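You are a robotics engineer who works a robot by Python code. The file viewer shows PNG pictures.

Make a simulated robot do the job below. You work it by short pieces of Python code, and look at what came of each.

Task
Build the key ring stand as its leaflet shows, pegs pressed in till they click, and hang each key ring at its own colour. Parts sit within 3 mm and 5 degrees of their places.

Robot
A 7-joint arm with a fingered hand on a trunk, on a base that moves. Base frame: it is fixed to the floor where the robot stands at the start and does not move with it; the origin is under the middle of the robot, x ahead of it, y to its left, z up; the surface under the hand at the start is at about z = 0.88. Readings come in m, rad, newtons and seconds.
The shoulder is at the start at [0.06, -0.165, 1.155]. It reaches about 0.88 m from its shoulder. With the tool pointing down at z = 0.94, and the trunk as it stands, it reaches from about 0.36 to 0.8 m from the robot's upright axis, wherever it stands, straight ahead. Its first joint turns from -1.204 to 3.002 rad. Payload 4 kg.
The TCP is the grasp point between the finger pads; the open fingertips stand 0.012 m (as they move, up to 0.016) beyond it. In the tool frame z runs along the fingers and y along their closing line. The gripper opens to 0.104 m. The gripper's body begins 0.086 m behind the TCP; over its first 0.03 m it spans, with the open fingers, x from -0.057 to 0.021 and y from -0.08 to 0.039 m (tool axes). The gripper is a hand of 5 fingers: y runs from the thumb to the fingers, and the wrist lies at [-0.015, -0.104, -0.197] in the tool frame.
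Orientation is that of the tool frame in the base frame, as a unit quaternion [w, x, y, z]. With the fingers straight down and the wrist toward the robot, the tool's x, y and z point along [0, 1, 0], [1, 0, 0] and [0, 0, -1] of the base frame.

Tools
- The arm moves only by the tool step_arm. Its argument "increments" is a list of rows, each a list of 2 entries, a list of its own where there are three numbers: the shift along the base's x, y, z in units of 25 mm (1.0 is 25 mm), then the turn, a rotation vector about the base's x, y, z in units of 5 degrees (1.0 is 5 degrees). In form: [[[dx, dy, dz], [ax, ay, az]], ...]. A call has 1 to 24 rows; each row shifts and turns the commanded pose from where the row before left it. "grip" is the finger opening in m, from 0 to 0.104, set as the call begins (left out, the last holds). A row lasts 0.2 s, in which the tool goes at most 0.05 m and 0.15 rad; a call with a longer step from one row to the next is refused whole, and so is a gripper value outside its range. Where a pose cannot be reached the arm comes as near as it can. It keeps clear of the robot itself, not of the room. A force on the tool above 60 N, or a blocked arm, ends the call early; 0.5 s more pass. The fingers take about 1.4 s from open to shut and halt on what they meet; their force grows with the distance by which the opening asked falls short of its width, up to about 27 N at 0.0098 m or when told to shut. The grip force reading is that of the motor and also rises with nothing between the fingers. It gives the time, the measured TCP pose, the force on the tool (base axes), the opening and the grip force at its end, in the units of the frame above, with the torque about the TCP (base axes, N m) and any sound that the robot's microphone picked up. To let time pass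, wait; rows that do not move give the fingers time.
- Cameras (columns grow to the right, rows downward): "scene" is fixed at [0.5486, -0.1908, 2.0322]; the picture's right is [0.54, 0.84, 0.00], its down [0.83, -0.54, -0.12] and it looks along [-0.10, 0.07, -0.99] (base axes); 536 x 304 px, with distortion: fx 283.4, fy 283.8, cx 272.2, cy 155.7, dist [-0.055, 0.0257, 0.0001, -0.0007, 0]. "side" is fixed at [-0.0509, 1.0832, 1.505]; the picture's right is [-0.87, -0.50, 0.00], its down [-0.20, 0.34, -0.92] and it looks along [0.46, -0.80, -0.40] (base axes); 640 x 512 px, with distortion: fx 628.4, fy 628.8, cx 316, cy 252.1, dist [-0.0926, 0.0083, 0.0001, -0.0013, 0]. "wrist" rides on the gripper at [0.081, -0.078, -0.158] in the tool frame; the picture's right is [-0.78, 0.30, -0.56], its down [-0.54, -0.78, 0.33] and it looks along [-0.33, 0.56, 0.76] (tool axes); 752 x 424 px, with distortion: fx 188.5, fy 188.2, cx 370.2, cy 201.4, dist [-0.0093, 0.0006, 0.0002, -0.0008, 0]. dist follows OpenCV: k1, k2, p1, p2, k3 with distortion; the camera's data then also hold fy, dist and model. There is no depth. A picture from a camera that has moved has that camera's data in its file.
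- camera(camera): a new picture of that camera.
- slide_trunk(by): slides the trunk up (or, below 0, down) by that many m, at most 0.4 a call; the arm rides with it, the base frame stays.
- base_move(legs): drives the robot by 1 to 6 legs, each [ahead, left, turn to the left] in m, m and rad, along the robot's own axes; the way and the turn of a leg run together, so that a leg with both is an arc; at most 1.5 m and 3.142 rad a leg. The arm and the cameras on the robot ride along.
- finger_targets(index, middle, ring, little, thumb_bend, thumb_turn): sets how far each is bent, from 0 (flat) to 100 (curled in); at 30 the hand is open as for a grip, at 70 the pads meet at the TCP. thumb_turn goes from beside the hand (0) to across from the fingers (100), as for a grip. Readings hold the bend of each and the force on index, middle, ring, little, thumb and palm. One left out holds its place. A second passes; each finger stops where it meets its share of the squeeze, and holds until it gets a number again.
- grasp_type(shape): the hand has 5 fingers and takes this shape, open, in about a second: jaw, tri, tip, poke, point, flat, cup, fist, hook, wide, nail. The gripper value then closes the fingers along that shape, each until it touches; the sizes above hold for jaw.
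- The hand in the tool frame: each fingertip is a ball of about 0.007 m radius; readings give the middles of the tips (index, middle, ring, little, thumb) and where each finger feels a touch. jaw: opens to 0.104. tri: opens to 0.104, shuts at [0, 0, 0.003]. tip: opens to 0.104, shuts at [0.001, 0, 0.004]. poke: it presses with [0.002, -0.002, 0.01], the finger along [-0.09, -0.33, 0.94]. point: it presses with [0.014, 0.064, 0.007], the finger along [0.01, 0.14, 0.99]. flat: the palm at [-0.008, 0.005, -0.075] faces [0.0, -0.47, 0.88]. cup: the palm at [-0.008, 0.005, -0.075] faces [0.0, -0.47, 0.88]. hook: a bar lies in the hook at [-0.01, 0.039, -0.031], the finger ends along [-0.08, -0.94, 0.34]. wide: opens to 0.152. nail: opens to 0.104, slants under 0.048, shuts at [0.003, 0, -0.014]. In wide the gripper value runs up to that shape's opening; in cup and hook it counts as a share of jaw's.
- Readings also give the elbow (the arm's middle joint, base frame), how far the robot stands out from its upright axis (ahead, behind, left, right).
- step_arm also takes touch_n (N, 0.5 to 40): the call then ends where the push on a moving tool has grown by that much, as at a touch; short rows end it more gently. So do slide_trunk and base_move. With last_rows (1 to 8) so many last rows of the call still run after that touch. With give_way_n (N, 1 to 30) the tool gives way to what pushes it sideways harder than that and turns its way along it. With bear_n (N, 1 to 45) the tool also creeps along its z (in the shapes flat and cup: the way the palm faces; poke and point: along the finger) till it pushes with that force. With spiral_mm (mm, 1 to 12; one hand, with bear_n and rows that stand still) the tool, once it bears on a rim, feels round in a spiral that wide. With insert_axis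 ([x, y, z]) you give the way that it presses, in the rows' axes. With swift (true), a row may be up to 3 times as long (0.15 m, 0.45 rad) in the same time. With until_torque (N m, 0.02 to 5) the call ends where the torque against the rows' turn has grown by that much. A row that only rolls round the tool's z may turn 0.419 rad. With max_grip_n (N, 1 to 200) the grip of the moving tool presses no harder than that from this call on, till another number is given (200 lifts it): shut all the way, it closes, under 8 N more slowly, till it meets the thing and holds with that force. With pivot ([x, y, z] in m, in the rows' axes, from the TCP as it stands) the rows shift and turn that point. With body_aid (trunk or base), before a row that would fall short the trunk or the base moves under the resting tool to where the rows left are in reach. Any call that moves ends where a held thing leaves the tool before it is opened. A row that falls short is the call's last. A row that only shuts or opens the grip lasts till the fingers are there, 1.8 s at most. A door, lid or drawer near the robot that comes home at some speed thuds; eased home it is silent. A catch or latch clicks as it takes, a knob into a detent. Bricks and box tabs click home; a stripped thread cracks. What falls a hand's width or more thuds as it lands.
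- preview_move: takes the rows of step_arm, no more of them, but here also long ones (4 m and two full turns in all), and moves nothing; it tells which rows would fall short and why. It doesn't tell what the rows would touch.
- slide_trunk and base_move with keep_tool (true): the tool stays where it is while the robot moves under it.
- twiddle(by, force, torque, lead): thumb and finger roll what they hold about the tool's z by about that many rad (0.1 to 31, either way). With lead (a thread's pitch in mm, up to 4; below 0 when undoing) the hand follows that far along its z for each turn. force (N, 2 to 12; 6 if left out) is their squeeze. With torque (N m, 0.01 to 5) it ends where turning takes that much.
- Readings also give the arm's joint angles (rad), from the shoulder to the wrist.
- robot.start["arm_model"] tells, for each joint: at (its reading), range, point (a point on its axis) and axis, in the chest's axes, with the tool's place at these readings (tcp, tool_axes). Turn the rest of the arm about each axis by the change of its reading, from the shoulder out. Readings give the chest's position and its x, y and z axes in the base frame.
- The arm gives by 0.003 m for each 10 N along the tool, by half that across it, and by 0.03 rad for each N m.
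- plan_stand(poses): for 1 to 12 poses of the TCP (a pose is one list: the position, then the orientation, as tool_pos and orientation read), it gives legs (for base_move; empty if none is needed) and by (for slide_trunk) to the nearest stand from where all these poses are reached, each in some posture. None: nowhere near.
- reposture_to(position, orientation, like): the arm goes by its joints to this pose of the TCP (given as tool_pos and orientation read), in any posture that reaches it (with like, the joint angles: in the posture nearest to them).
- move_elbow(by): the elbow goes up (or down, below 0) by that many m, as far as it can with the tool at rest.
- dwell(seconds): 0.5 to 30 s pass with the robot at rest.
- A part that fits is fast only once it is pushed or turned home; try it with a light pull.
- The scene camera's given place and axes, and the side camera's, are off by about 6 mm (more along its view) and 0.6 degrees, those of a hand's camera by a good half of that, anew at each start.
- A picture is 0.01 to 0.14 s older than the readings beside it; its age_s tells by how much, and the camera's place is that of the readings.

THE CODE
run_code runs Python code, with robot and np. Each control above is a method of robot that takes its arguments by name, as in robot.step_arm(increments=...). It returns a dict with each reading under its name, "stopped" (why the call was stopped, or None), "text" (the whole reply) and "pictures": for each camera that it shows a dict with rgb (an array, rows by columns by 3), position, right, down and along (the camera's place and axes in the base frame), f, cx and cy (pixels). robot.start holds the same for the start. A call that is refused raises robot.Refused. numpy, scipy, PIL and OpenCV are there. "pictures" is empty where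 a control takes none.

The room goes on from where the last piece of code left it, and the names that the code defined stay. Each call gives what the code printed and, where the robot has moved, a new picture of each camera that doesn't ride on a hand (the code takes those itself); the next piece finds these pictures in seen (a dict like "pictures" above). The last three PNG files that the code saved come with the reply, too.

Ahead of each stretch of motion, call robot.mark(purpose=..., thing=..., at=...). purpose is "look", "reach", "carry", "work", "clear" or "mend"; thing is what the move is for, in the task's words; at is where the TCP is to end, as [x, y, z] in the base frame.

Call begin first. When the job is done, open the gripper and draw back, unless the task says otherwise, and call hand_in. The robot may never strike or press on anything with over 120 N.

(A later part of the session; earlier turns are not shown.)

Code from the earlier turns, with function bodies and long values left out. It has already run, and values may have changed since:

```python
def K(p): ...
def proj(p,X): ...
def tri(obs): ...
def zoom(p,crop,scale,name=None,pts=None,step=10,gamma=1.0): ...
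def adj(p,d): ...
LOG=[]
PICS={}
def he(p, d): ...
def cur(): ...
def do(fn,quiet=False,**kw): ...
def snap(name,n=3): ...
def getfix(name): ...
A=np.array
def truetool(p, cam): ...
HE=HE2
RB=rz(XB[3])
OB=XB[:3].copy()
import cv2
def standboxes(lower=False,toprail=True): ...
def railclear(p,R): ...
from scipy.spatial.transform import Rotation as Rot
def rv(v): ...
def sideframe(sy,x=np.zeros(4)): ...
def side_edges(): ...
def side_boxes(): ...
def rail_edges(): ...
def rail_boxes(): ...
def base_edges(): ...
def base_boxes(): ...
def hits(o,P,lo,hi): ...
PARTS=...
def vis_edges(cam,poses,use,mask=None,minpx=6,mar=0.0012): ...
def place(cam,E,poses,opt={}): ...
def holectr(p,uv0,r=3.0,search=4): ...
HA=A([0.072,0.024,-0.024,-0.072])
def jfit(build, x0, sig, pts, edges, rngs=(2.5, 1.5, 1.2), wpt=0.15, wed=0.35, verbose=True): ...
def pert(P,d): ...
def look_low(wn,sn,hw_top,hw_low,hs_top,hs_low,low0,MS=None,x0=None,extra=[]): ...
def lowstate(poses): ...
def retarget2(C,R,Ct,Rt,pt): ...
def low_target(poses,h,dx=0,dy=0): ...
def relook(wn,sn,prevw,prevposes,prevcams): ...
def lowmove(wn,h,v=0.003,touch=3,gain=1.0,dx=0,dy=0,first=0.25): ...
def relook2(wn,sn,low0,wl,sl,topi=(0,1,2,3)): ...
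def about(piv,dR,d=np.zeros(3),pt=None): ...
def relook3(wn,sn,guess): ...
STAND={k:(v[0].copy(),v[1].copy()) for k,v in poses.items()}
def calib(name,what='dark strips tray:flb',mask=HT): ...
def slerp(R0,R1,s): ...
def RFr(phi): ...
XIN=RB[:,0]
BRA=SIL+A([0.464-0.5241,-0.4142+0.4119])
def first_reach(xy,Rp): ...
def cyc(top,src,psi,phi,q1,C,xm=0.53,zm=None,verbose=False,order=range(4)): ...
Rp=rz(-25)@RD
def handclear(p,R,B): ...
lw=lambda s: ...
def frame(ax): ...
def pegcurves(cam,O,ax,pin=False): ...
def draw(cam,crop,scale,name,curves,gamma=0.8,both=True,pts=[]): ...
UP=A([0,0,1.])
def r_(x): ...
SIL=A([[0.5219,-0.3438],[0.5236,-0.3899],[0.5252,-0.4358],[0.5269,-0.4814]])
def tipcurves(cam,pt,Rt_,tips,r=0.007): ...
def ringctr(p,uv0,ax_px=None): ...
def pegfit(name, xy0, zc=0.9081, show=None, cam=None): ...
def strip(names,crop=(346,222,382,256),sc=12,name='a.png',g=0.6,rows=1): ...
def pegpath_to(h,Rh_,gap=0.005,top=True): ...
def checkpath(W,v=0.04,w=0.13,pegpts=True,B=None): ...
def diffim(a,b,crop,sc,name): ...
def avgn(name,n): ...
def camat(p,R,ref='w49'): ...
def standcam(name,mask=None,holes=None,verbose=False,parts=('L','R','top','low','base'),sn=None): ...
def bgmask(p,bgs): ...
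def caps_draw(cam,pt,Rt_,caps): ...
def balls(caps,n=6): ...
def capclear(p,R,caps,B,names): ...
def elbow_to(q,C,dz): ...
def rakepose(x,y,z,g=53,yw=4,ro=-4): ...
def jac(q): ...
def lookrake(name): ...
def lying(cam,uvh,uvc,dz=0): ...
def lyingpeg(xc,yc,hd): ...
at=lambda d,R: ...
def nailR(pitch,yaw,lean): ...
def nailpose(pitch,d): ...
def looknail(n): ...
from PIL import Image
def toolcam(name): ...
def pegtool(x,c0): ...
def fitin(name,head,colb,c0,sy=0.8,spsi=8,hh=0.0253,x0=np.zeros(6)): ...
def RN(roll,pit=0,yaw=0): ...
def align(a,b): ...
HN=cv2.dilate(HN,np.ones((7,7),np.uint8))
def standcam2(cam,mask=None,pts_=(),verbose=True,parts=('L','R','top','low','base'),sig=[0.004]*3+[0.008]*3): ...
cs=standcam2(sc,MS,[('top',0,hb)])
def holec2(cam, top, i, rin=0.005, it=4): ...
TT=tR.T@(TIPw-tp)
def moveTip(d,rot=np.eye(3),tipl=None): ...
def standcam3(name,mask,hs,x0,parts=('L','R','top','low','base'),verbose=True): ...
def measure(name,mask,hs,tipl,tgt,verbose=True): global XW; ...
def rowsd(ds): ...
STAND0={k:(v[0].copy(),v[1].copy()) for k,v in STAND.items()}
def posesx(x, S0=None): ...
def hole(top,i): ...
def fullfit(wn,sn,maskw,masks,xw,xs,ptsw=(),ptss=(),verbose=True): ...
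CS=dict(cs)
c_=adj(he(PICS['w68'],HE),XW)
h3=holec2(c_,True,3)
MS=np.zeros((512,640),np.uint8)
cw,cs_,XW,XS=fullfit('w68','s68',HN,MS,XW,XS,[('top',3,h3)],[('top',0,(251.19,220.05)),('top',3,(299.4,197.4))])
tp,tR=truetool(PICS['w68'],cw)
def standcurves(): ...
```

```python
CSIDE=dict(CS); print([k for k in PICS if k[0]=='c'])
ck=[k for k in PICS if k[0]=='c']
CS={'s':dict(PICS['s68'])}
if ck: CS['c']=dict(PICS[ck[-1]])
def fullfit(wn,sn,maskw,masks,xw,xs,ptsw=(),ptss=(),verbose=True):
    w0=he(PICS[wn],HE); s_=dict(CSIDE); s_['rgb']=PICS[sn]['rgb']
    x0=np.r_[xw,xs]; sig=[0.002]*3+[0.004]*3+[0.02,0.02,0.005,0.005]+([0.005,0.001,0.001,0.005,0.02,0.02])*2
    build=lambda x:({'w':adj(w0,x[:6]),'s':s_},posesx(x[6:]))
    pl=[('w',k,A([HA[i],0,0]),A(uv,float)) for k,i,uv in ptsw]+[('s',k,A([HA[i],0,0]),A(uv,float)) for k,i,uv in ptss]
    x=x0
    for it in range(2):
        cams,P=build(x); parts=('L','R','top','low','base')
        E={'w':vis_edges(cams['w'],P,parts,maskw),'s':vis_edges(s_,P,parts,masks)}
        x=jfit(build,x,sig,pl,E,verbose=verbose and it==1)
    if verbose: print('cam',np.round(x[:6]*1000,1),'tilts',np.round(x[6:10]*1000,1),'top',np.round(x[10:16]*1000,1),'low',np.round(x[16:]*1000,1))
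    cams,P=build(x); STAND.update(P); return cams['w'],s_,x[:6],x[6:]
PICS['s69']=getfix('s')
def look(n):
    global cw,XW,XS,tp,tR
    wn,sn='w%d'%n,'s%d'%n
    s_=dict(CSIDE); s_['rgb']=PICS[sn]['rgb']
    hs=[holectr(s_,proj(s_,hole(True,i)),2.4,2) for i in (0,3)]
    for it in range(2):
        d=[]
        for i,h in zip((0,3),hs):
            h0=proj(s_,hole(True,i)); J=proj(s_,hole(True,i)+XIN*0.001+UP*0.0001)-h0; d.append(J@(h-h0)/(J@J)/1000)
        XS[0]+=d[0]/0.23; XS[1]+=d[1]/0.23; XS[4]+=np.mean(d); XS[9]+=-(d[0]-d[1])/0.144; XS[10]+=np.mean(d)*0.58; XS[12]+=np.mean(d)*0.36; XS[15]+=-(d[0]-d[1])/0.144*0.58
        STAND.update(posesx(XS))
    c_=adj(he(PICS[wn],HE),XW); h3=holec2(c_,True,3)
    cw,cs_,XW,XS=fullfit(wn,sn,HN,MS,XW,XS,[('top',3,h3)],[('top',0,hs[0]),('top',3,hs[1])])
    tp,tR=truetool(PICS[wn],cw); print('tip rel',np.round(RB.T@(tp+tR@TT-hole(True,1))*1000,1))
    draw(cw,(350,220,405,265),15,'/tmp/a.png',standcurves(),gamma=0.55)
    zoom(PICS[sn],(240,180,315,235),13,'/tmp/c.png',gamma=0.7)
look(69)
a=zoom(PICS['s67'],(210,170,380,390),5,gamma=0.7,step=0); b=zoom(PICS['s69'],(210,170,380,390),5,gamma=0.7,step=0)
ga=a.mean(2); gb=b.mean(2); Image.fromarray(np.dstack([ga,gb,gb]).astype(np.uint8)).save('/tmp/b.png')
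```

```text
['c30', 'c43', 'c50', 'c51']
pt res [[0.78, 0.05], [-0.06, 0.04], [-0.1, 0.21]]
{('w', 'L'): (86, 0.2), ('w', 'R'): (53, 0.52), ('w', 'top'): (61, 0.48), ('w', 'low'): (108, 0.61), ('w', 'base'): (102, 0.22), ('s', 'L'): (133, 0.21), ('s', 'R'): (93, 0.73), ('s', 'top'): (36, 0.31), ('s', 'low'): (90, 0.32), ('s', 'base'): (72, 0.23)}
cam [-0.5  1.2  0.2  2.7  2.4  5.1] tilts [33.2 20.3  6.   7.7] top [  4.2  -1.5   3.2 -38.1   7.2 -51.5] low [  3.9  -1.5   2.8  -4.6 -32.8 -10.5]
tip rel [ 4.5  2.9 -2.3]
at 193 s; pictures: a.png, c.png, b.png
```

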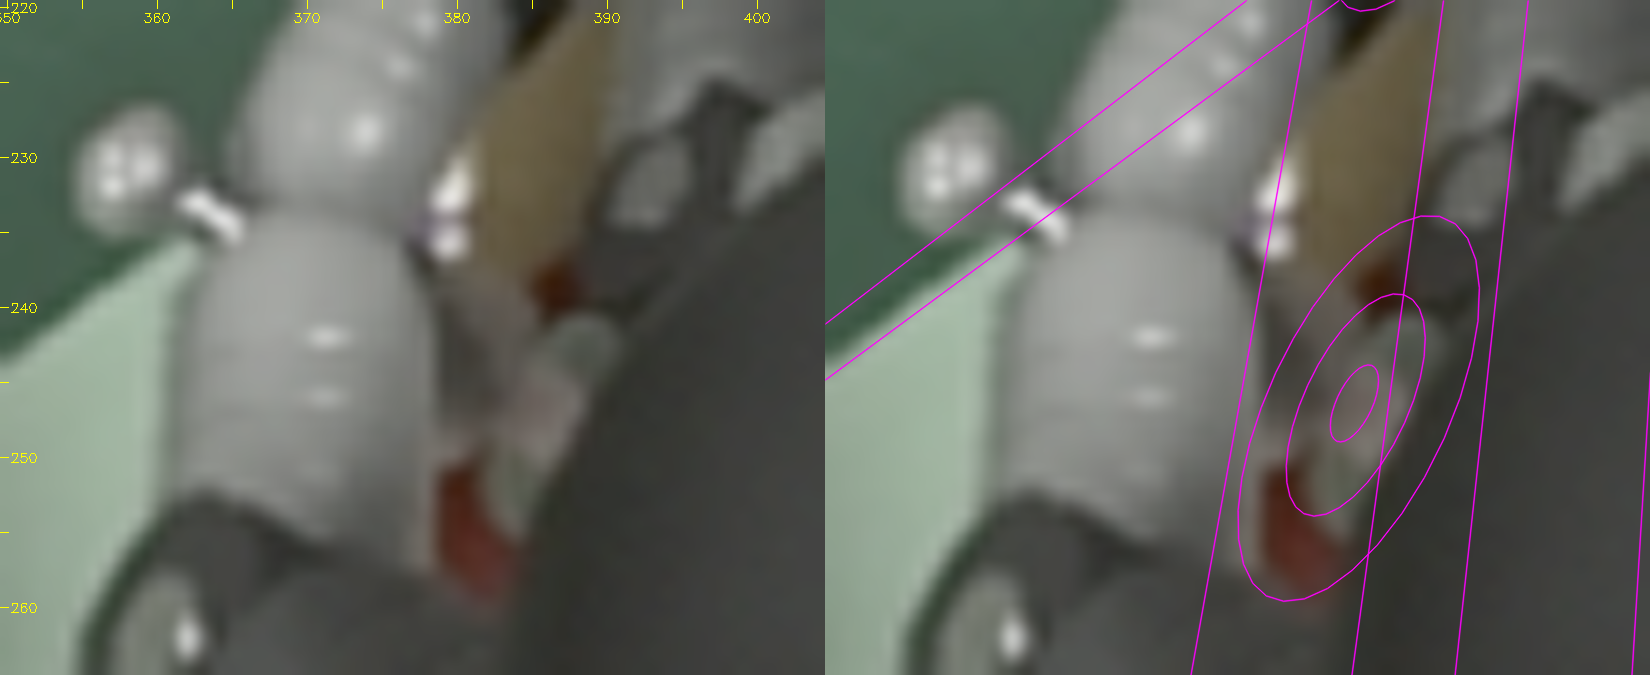

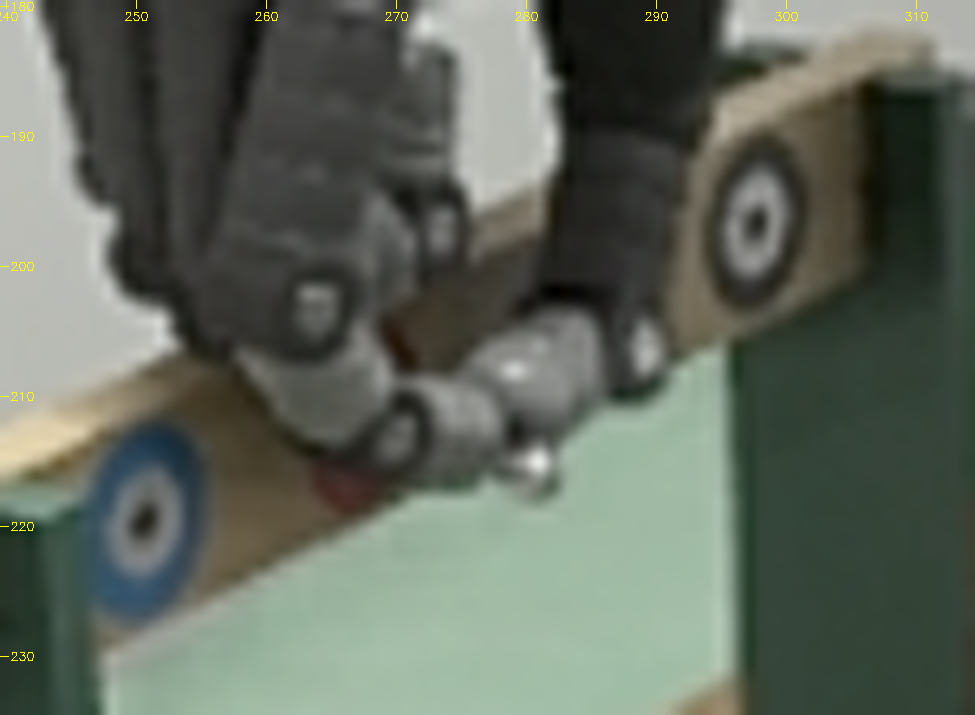

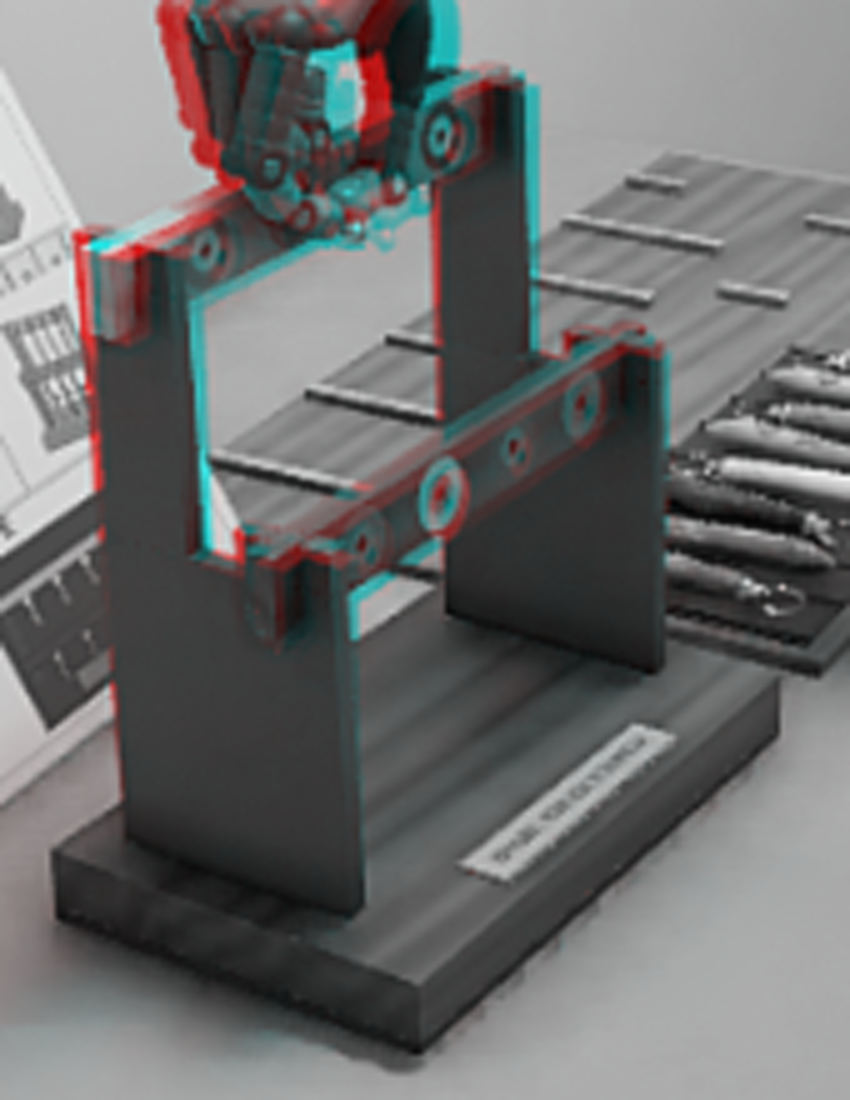

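```python
def xs_from(tl,tr):
    x=np.zeros(16); x[0]=tl;x[1]=tr; m=(tl+tr)/2
    x[4]=m*0.2296; x[6]=m*0.026; x[8]=m*0.5; x[9]=-(tl-tr)*0.2296/0.209
    x[10]=m*0.134; x[12]=m*0.086; x[13]=(tl-tr)*0.086/0.209; x[14]=m*0.5; x[15]=-(tl-tr)*0.134/0.209
    return x
XW=A([-3.8,2.6,1,2,-4.1,1])/1000; XS=xs_from(0.033,0.033); STAND.update(posesx(XS))
c_=adj(he(PICS['w69'],HE),XW); h3=holec2(c_,True,3); print(h3,proj(c_,hole(True,3)))
s_=dict(CSIDE); s_['rgb']=PICS['s69']['rgb']; hs=[holectr(s_,uv,2.2,1) for uv in ((250.5,219.4),(297.7,196.6))]; print(hs,[proj(s_,hole(True,i)) for i in (0,3)])
cw,cs_,XW,XS=fullfit('w69','s69',HN,MS,XW,XS,[('top',3,h3)],[('top',0,hs[0]),('top',3,hs[1])])
tp,tR=truetool(PICS['w69'],cw); print('tip rel',np.round(RB.T@(tp+tR@TT-hole(True,1))*1000,1))
P,e_=tri([(cw,A([358.1,230.8])),(cs_,A([280.4,215.5]))]); print('head',np.round(tR.T@(P-tp)*1000,1),e_,np.round(RB.T@(P-hole(True,1))*1000,1))
draw(cw,(370,225,405,265),20,'/tmp/a.png',standcurves(),gamma=0.55)
draw(cw,(350,285,420,415),7,'/tmp/b.png',standcurves(),gamma=0.7)
```

```text
[372.4963 383.4258] [372.6122 383.9247]
[array([250.6074, 219.6591]), array([297.5382, 196.7815])] [array([250.0937, 219.8228]), array([297.0983, 196.9365])]
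pt res [[0.06, -0.01], [-0.06, 0.11], [-0.01, 0.02]]
{('w', 'L'): (85, 0.18), ('w', 'R'): (95, 0.2), ('w', 'top'): (100, 0.12), ('w', 'low'): (119, 0.27), ('w', 'base'): (103, 0.16), ('s', 'L'): (144, 0.18), ('s', 'R'): (103, 0.17), ('s', 'top'): (43, 0.13), ('s', 'low'): (88, 0.17), ('s', 'base'): (71, 0.23)}
cam [-4.   1.   0.8  3.6 -5.3 -0.6] tilts [30.4 33.7  2.1  8.9] top [ 7.6 -1.3  0.6 -1.7 34.8 -1.2] low [ 4.3 -0.8  2.6  1.9 13.   2.2]
tip rel [0.4 2.  0.8]
head [13.8 -4.4 -8. ] [array([ 0.7, -0.1]), array([0.3, 0.2])] [-32.4   5.    0.2]
at 193 s; pictures: a.png, b.png
```

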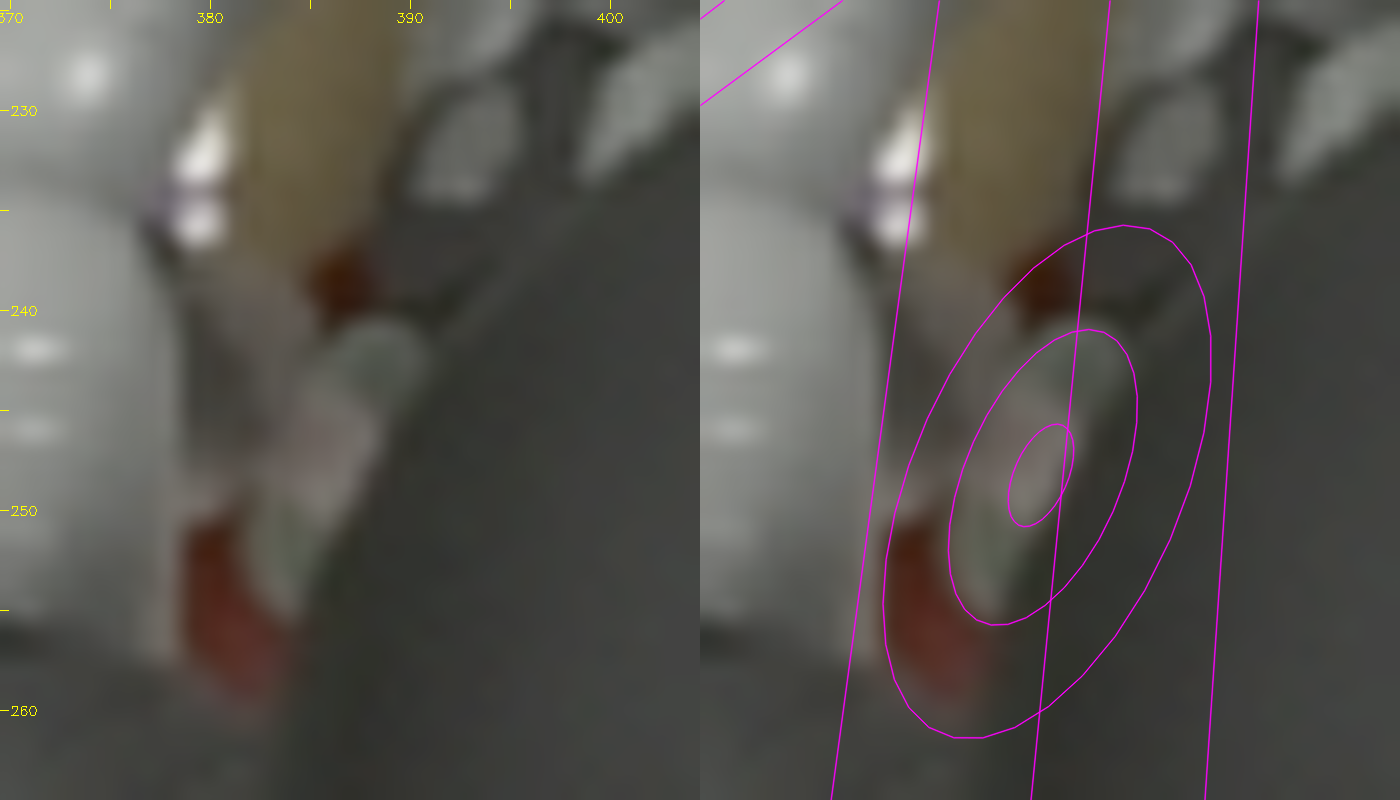

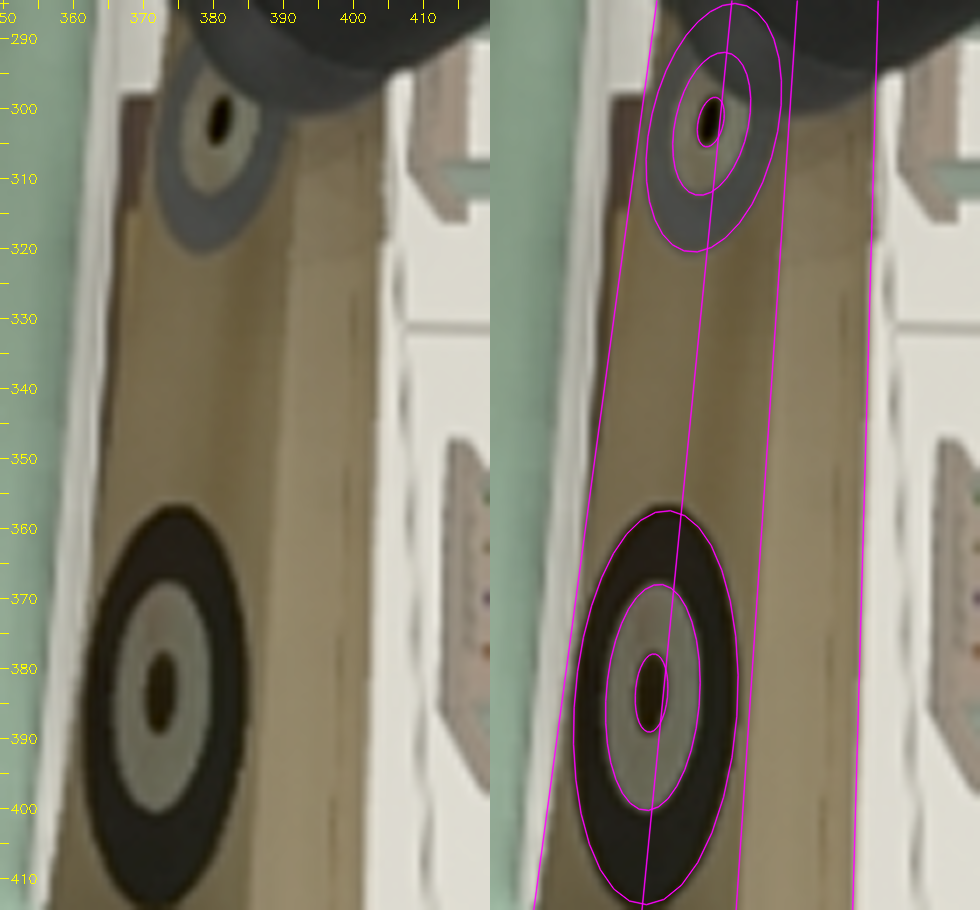

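```python
robot.mark(purpose='work',thing='silver peg',at=[float(x) for x in np.round(cur()[0]+RB@A([0.0045,-0.003,0.0005]),4)])
r=do('step_arm',increments=rowsd([[0,-1.5,0.4],[0.2,-1.4,0.3]]+[[0.9,0,0]]*5+[[0,0,0]]*2),touch_n=6)
print([l for l in r['text'].split('\n') if 'sound' in l or 'click' in l])
def look(n,head=None):
    global cw,XW,XS,tp,tR,cs_
    wn,sn='w%d'%n,'s%d'%n
    if wn not in PICS: snap(wn,6); PICS[sn]=getfix('s')
    s_=dict(CSIDE); s_['rgb']=PICS[sn]['rgb']
    hs=[holectr(s_,proj(s_,hole(True,i)),2.2,1) for i in (0,3)]
    c_=adj(he(PICS[wn],HE),XW); h3=holec2(c_,True,3)
    cw,cs_,XW,XS=fullfit(wn,sn,HN,MS,XW,XS,[('top',3,h3)],[('top',0,hs[0]),('top',3,hs[1])])
    tp,tR=truetool(PICS[wn],cw); print('tip rel',np.round(RB.T@(tp+tR@TT-hole(True,1))*1000,1))
    draw(cw,(350,220,405,265),15,'/tmp/a.png',standcurves(),gamma=0.55)
    zoom(PICS[sn],(240,180,315,235),13,'/tmp/c.png',gamma=0.7)
look(70)
```

```text
t 195.0 | stopped None | tool_pos [0.5258, 0.231, 1.1196] | ft_force [-5.5, 1.3, -1.4] | moment [0.02, -0.04, -0.05] | width 0.0001 | grip_force 4.5 | finger forces [7.3, 0.1, 0.0, 0.0, 5.2, 0.0] | joint angles [1.672, -0.019, -1.197, 0.782, 1.943, -1.3, -0.618] | elbow [0.3128, -0.1091, 1.1978]
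    mean force : [-5.56, 0.38, -0.35]
    touch : [[0.0032, -0.0015, -0.0089], None, None, None, [0.0028, -0.0045, -0.0109]]
[]
pt res [[0.1, -0.02], [-0.01, 0.08], [0.19, 0.06]]
{('w', 'L'): (90, 0.18), ('w', 'R'): (113, 0.34), ('w', 'top'): (108, 0.15), ('w', 'low'): (112, 0.24), ('w', 'base'): (102, 0.14), ('s', 'L'): (139, 0.18), ('s', 'R'): (94, 0.17), ('s', 'top'): (45, 0.13), ('s', 'low'): (88, 0.19), ('s', 'base'): (71, 0.22)}
cam [-4.1  1.1  0.8  3.6 -4.4  1.5] tilts [33.3 35.5 11.4 17.6] top [ 8.  -3.4  0.8 -0.4 32.1 -1.9] low [ 4.6 -1.8  3.  -0.5 15.8  0.9]
tip rel [3.5 1.2 2.2]
at 195 s; pictures: scene, side, a.png, c.png
```

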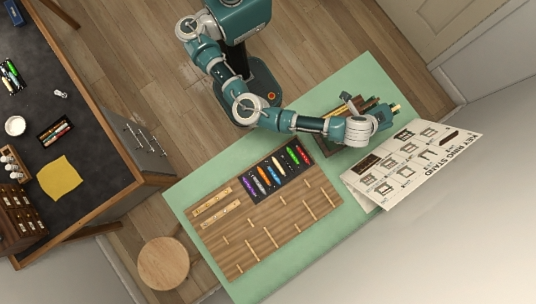

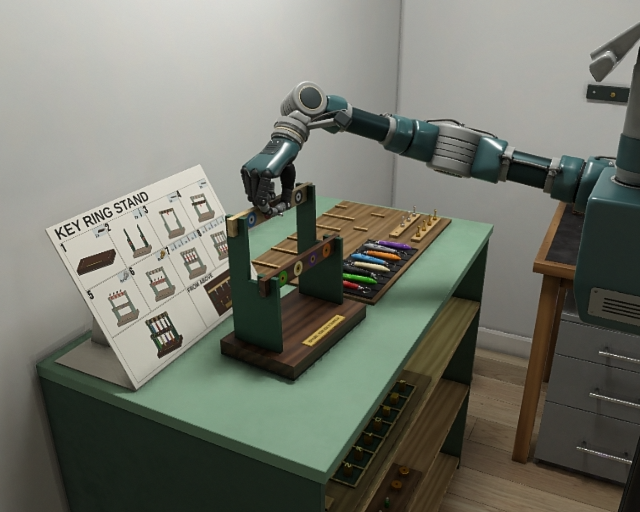

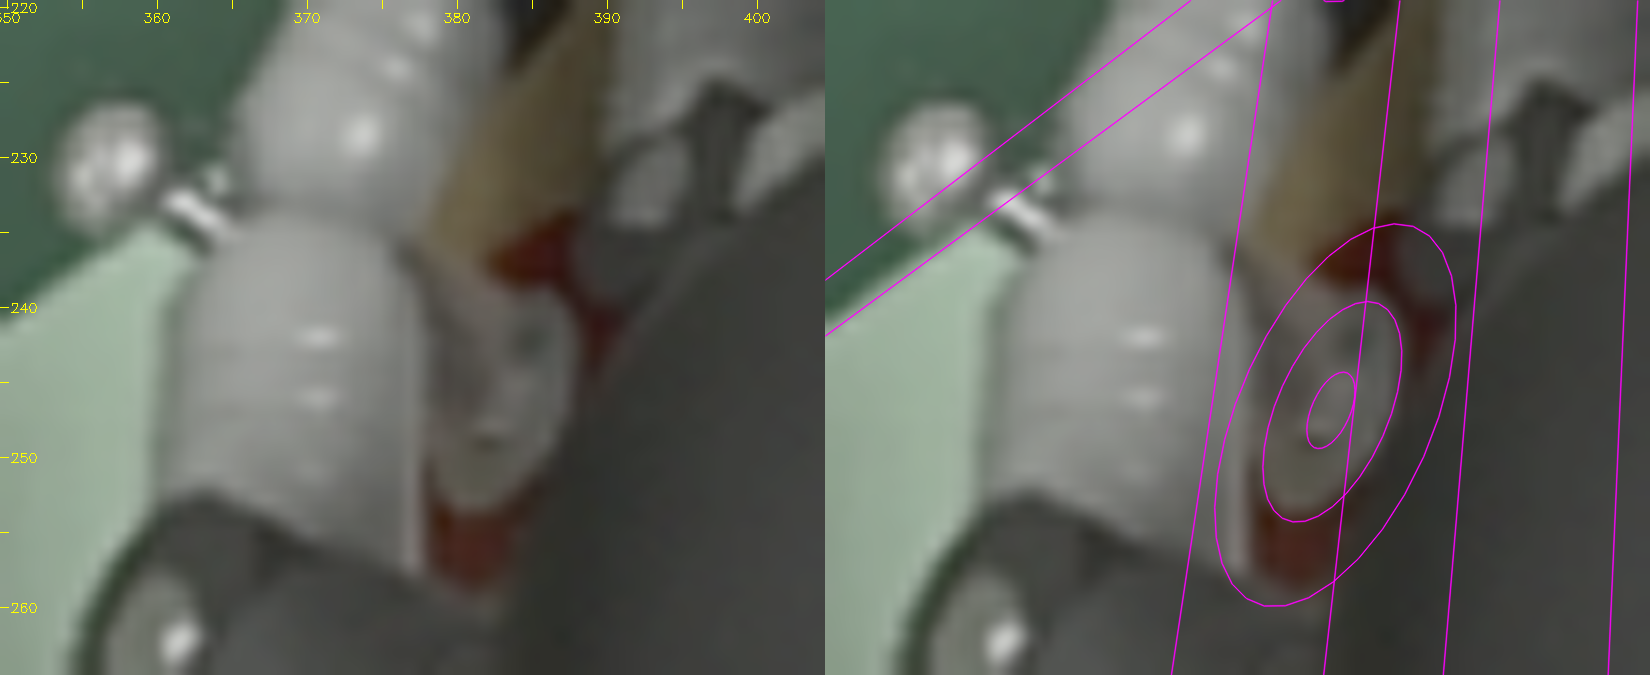

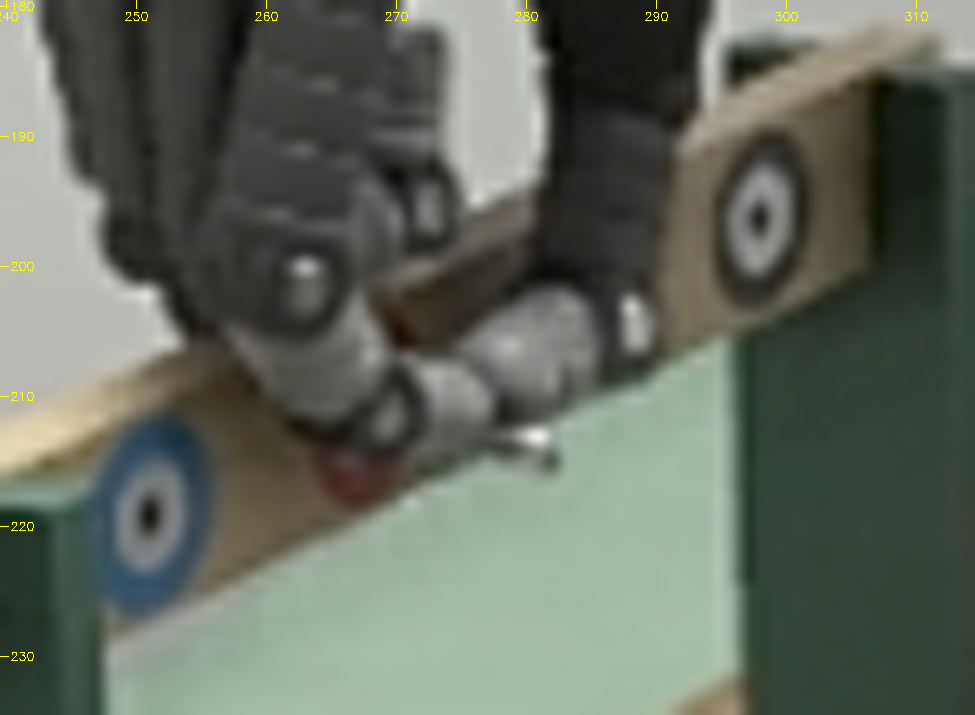

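```python
robot.mark(purpose='work',thing='silver peg',at=[float(x) for x in np.round(cur()[0]+XIN*0.005,4)])
r=do('step_arm',increments=rowsd([[1.0,0,-0.15]]*5+[[0,0,0]]*2),touch_n=8)
print(r['text'][:400]); print([ (k,v) for k,v in r.items() if 'sound' in k or 'hear' in k])
look(71)
```

```text
t 196.6 | stopped None | tool_pos [0.5308, 0.2307, 1.1213] | ft_force [-7.2, 0.3, 1.0] | moment [-0.01, -0.1, -0.01] | width 0.0001 | grip_force 4.8 | finger forces [6.2, 0.0, 0.1, 0.0, 8.2, 0.0] | joint angles [1.717, -0.028, -1.293, 0.726, 2.053, -1.279, -0.663] | elbow [0.3116, -0.1048, 1.2069]
    mean force : [-7.61, 0.58, 1.1]
    touch : [[0.0014, -0.0015, -0.0103], None, None, None, [0.0022, -0.0057, -0.0103]]
    heard : snap
t: 196.6
tool_pos: [0.5308, 0.2307, 1.1213]
orientation: [-0.05, 0.055, 0.993, 0.089]
ft_force: [-7.2, 0.3, 1.0]
mean force: [-7.61, 0.58, 1.1]
moment: [-0.01, -0.1, -0.01]
width: 0.0001
grip_force: 4.8
shape: nail
bend: [76.0, 100.0, 100.0, 100.0, 50.0, 100.0]
finger forces: [6.2, 0.0, 0.1, 0.0, 8.2, 0.0]
fingertips: [[0.0038, 0.0031, -0.0144], [-0.0091, -0.003, -0.0571], [-0.025, -0.0051, -0.063
[('heard', 'snap')]
pt res [[0.1, -0.02], [-0.19, 0.12], [0.18, -0.0]]
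{('w', 'L'): (91, 0.16), ('w', 'R'): (108, 0.33), ('w', 'top'): (108, 0.14), ('w', 'low'): (113, 0.23), ('w', 'base'): (102, 0.19), ('s', 'L'): (141, 0.16), ('s', 'R'): (96, 0.16), ('s', 'top'): (38, 0.13), ('s', 'low'): (89, 0.2), ('s', 'base'): (71, 0.22)}
cam [-3.9  1.5  0.6  5.3 -4.5  0.6] tilts [35.5 38.  13.2 19.3] top [ 8.8 -4.   0.6 -2.  32.4 -5.5] low [ 4.9 -1.8  3.1 -2.5 21.7  0.5]
tip rel [7.9 1.7 2.5]
at 197 s; pictures: scene, side, a.png, c.png
```

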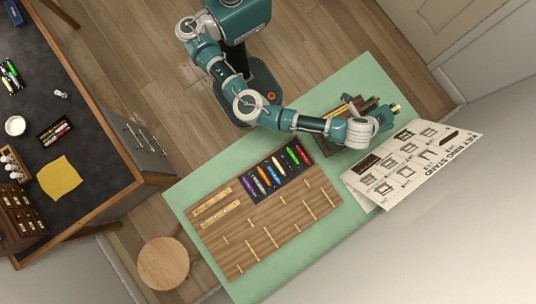

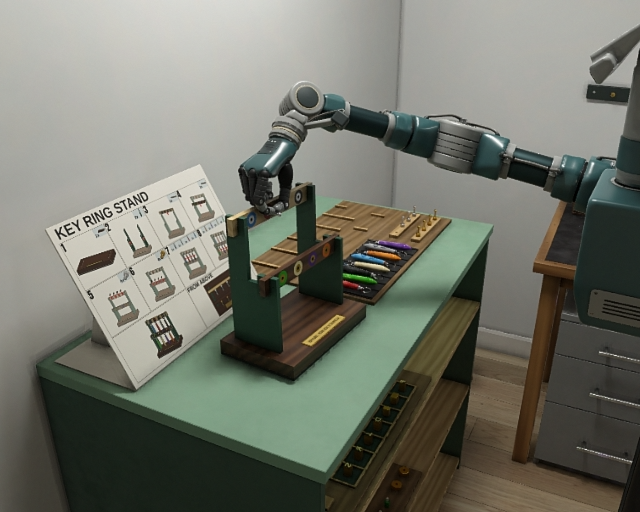

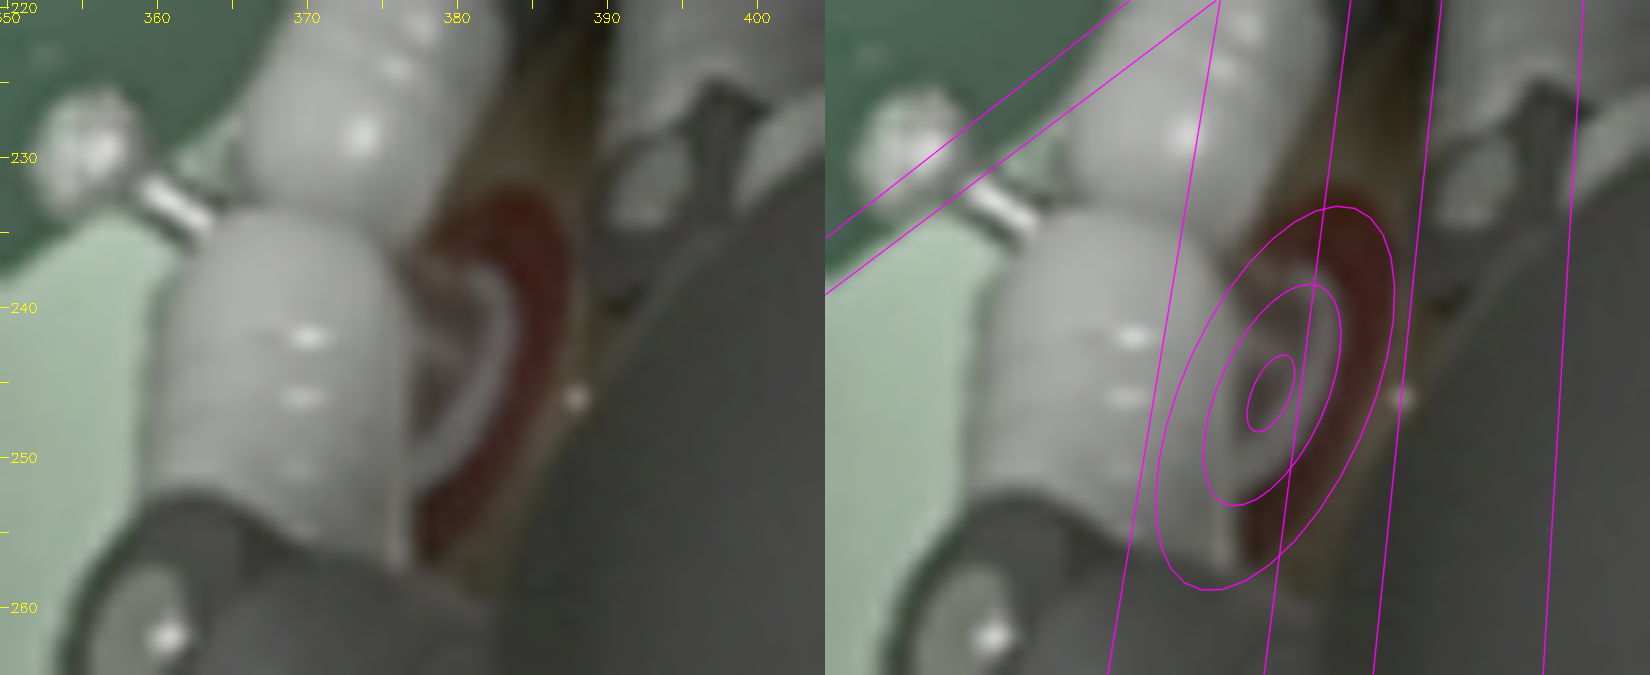

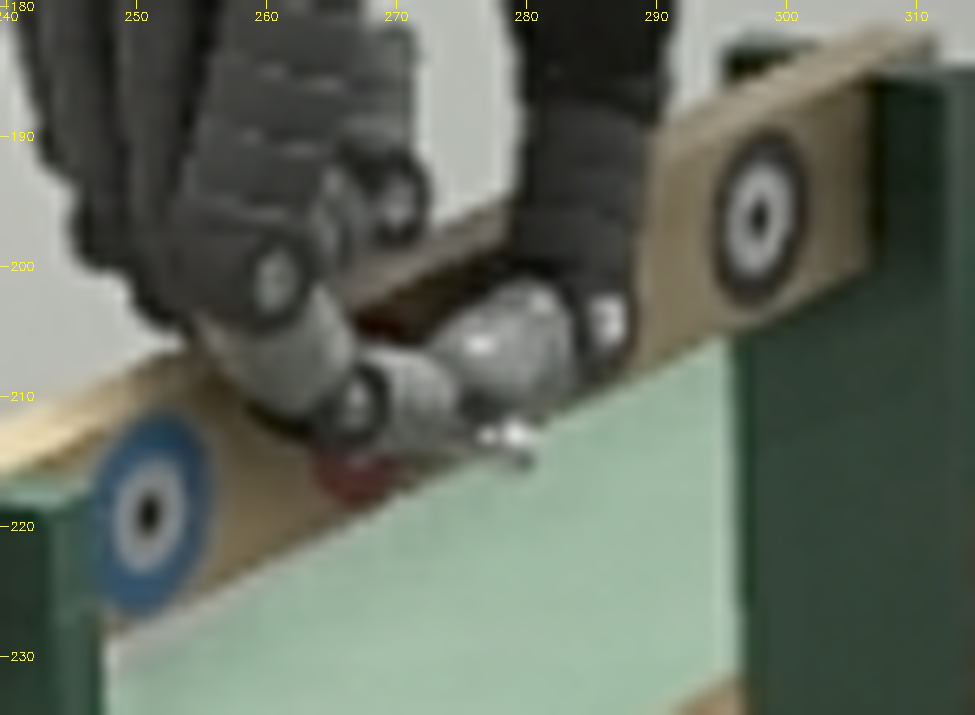

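```python
robot.mark(purpose='work',thing='silver peg',at=[float(x) for x in np.round(cur()[0]+RB@A([-0.015,0.0025,-0.001]),4)])
r=do('step_arm',increments=rowsd([[-2.5,0.3,-0.3],[-3.5,0.8,-0.4],[-3.5,0.8,-0.3],[-3,0.6,0],[-2.5,0,0]]+[[0,0,0]]*2))
XS=xs_from(-0.003,-0.003); STAND.update(posesx(XS))
look(72)
```

```text
t 198.1 | stopped None | tool_pos [0.5182, 0.232, 1.1195] | ft_force [1.1, -0.4, -0.3] | moment [-0.01, 0.0, 0.01] | width 0.0001 | grip_force 2.8 | finger forces [2.9, 0.0, 0.0, 0.1, 3.7, 0.1] | joint angles [1.709, 0.016, -1.297, 0.845, 2.035, -1.244, -0.593] | elbow [0.3108, -0.1192, 1.2058]
    mean force : [0.91, 0.05, 0.34]
    touch : [[0.0009, -0.0022, -0.0091], None, None, None, [0.0004, -0.0055, -0.0115]]
pt res [[0.06, -0.0], [-0.07, 0.06], [-0.31, -0.14]]
{('w', 'L'): (87, 0.12), ('w', 'R'): (112, 0.26), ('w', 'top'): (103, 0.13), ('w', 'low'): (120, 0.25), ('w', 'base'): (102, 0.17), ('s', 'L'): (130, 0.16), ('s', 'R'): (102, 0.23), ('s', 'top'): (48, 0.13), ('s', 'low'): (85, 0.44), ('s', 'base'): (70, 0.23)}
cam [-3.3  1.5 -0.3  3.8 -6.6  0.8] tilts [-4.4 -1.6  0.1  4.7] top [-1.2 -0.6 -0.1 -1.3 -4.8 -2.6] low [   0.8   -1.2   -1.     6.4 -100.8    2.6]
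tip rel [ 5.4 -0.5  1.3]
at 198 s; pictures: scene, side, a.png, c.png
```

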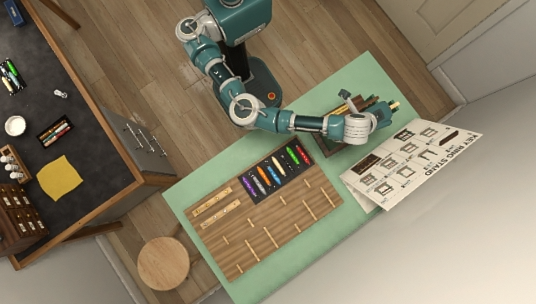

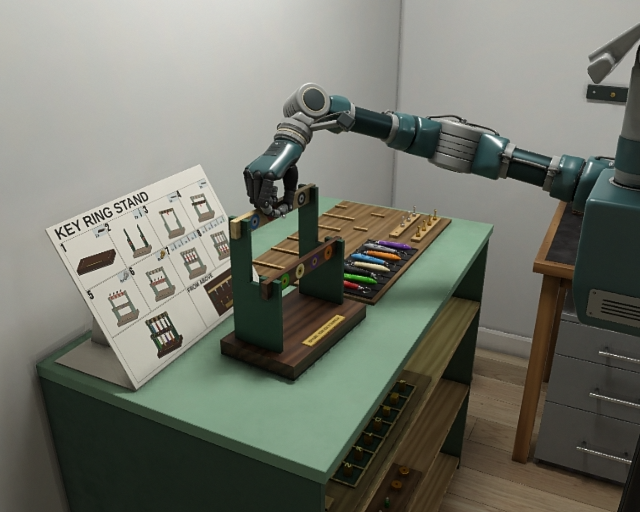

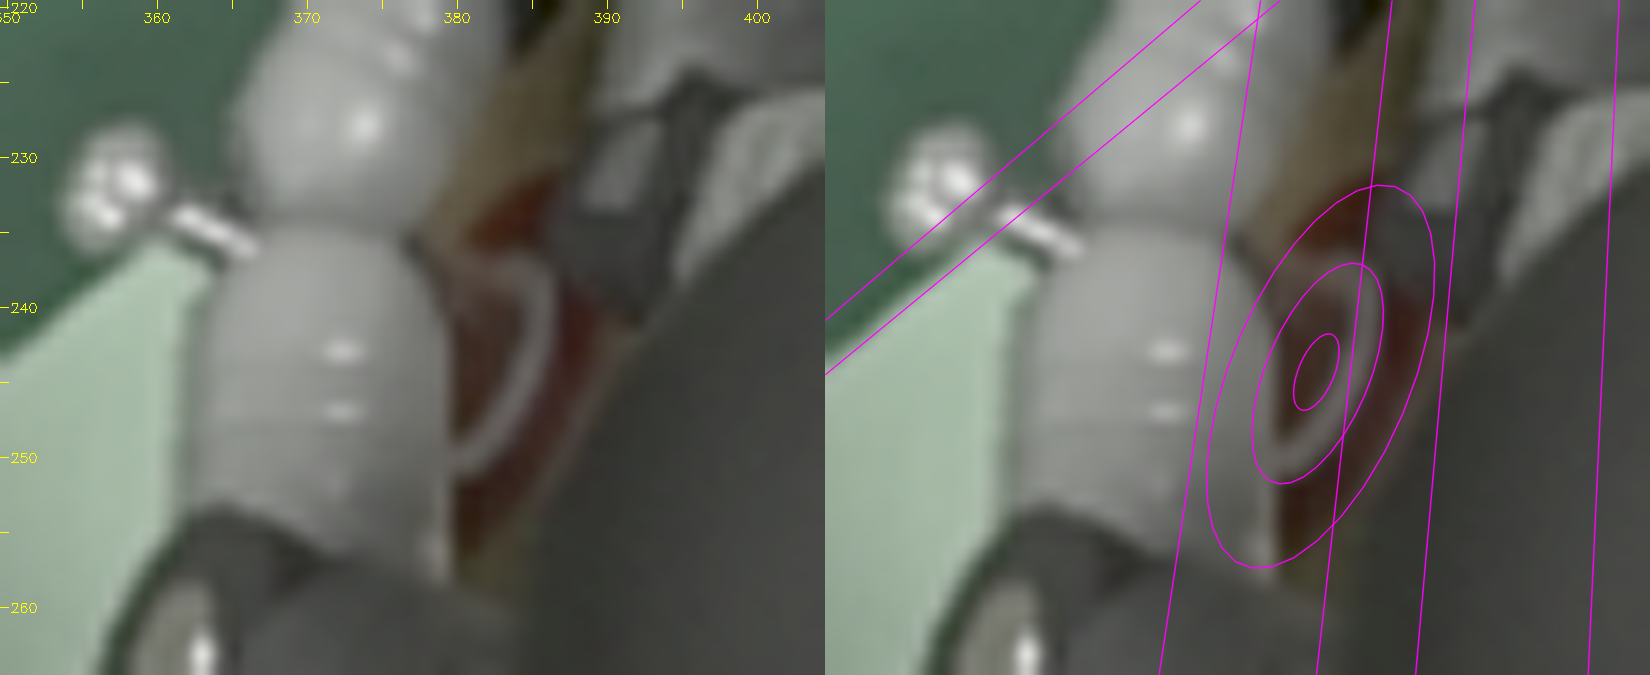

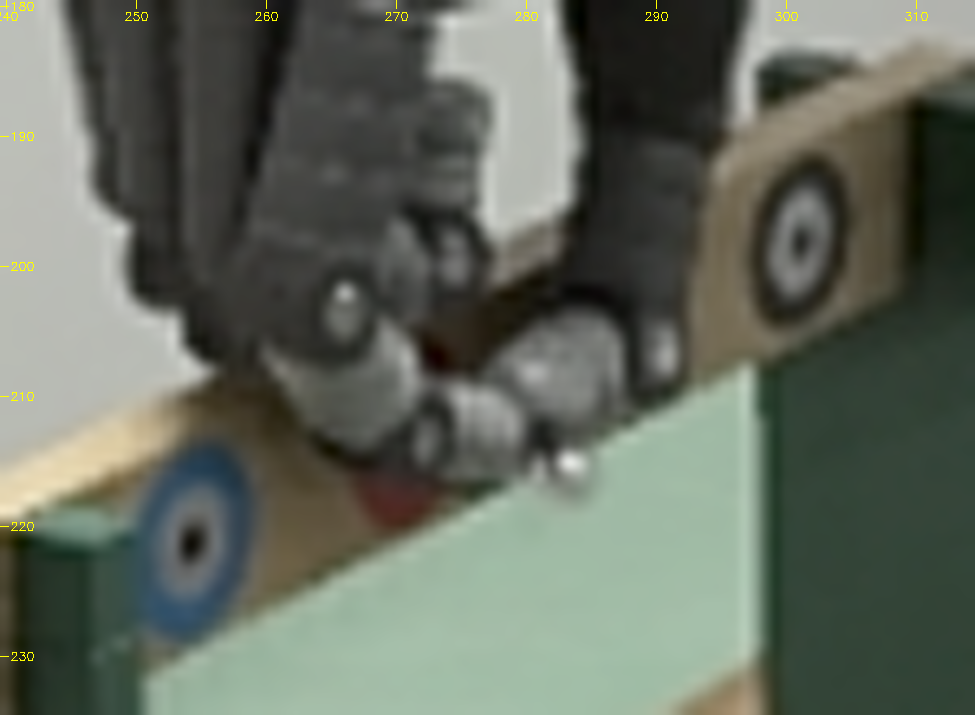

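```python
for fn,kw,rr in LOG:
    if rr.get('shape')=='tip': print(fn,{k:v for k,v in kw.items() if k!='increments'},rr.get('t'),rr['tool_pos'],rr['width'],rr['finger forces'],rr['fingertips'][0],rr['fingertips'][4],[t for t in rr['touch'] if t] if 'touch' in rr else '')
print([rr['fingertips'] for fn,kw,rr in LOG if rr.get('shape')=='tip'][0])
print(SIL,BRA,Rp)
```

```text
grasp_type {'shape': 'tip'} 127.2 [0.5231, -0.3419, 0.9576] 0.1028 [0.0, 0.0, 0.0, 0.1, 0.1, 0.0] [-0.0001, 0.0578, 0.0025] [0.0008, -0.0585, 0.0019] 
step_arm {'grip': 0.02} 129.4 [0.5234, -0.3415, 0.9157] 0.0207 [0.1, 0.0, 0.1, 0.0, 0.0, 0.0] [-0.0002, 0.0158, 0.0043] [-0.0004, -0.0181, 0.003] 
step_arm {'grip': 0.0, 'max_grip_n': 15} 130.9 [0.5242, -0.3416, 0.9166] 0.0017 [7.4, 0.0, 0.0, 0.0, 5.2, 0.1] [0.0009, 0.0065, 0.0036] [0.0004, -0.0061, 0.0021] [[-0.0017, 0.0036, 0.0059], [-0.0013, -0.0001, 0.002]]
step_arm {} 132.2 [0.5232, -0.3404, 0.924] 0.0 [0.0, 0.1, 0.0, 0.0, 0.0, 0.0] [0.0028, 0.001, 0.0027] [0.0004, -0.0065, 0.0029] 
step_arm {'grip': 0.024} 133.4 [0.5232, -0.3403, 0.9245] 0.0224 [0.1, 0.0, 0.0, 0.1, 0.1, 0.0] [-0.0003, 0.0187, 0.0034] [0.0006, -0.02, 0.003] 
step_arm {} 135.4 [0.5247, -0.3428, 0.9163] 0.0228 [0.1, 0.0, 0.0, 0.0, 0.0, 0.0] [-0.0003, 0.0187, 0.0034] [0.0006, -0.02, 0.003] 
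step_arm {'grip': 0.0, 'max_grip_n': 15} 137.6 [0.5249, -0.3427, 0.9168] 0.0002 [6.3, 0.0, 0.0, 0.0, 5.5, 0.0] [0.0005, 0.0075, 0.0041] [0.0002, -0.0067, 0.0036] [[0.0, 0.0035, 0.0046], [-0.0008, -0.001, 0.0025]]
step_arm {} 139.8 [0.5249, -0.344, 0.9571] 0.003 [5.9, 0.1, 0.0, 0.1, 5.7, 0.1] [0.0019, 0.0068, 0.0036] [0.0018, -0.0079, 0.0026] [[0.0005, 0.0037, 0.0035], [-0.0006, -0.0017, 0.0029]]
dwell {'seconds': 1.5} 141.3 [0.5249, -0.3438, 0.9569] 0.003 [5.8, 0.0, 0.0, 0.1, 5.5, 0.0] [0.0019, 0.0068, 0.0036] [0.0018, -0.0079, 0.0026] [[0.0011, 0.0031, 0.0033], [-0.0002, -0.0015, 0.0025]]
dwell {'seconds': 0.5} 141.8 [0.5249, -0.3438, 0.9569] 0.003 [5.8, 0.1, 0.0, 0.1, 5.5, 0.1] [0.0019, 0.0068, 0.0036] [0.0018, -0.0079, 0.0026] [[0.0006, 0.0028, 0.0039], [-0.0009, -0.0008, 0.0032]]
dwell {'seconds': 0.5} 142.3 [0.5249, -0.3438, 0.9569] 0.003 [5.7, 0.1, 0.1, 0.0, 5.6, 0.0] [0.0019, 0.0068, 0.0036] [0.0018, -0.0079, 0.0026] [[0.0018, 0.0036, 0.0037], [0.0003, -0.0006, 0.0025]]
dwell {'seconds': 0.5} 142.8 [0.5249, -0.3438, 0.9569] 0.003 [5.8, 0.1, 0.0, 0.1, 5.6, 0.1] [0.0019, 0.0068, 0.0036] [0.0018, -0.0079, 0.0026] [[0.0018, 0.0025, 0.0044], [-0.0004, -0.0003, 0.0033]]
step_arm {} 147.5 [0.4973, 0.2756, 1.1304] 0.0004 [0.1, 0.0, 0.0, 0.1, 0.0, 0.0] [0.0027, 0.0024, 0.0027] [-0.0014, -0.003, 0.0018] 
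dwell {'seconds': 1.0} 148.5 [0.4973, 0.2758, 1.13] 0.0 [0.0, 0.0, 0.0, 0.1, 0.0, 0.0] [0.0035, -0.0029, 0.0007] [-0.0047, 0.0018, -0.0005] 
step_arm {'grip': 0.024} 150.8 [0.4357, 0.0981, 1.0862] 0.0264 [0.1, 0.1, 0.0, 0.0, 0.1, 0.0] [0.0002, 0.0185, 0.0036] [0.0005, -0.0204, 0.0028] 
[[-0.0001, 0.0578, 0.0025], [-0.0095, -0.0033, -0.0452], [-0.0254, -0.007, -0.0553], [-0.0369, -0.008, -0.0628], [0.0008, -0.0585, 0.0019]]
[[ 0.5219 -0.3438]
 [ 0.5236 -0.3899]
 [ 0.5252 -0.4358]
 [ 0.5269 -0.4814]] [[ 0.4617 -0.3463]
 [ 0.4634 -0.3926]
 [ 0.4651 -0.4389]
 [ 0.4667 -0.4852]] [[ 0.4226  0.9063  0.    ]
 [ 0.9063 -0.4226  0.    ]
 [ 0.      0.     -1.    ]]
at 198 s; pictures: none, as the robot has not moved
```

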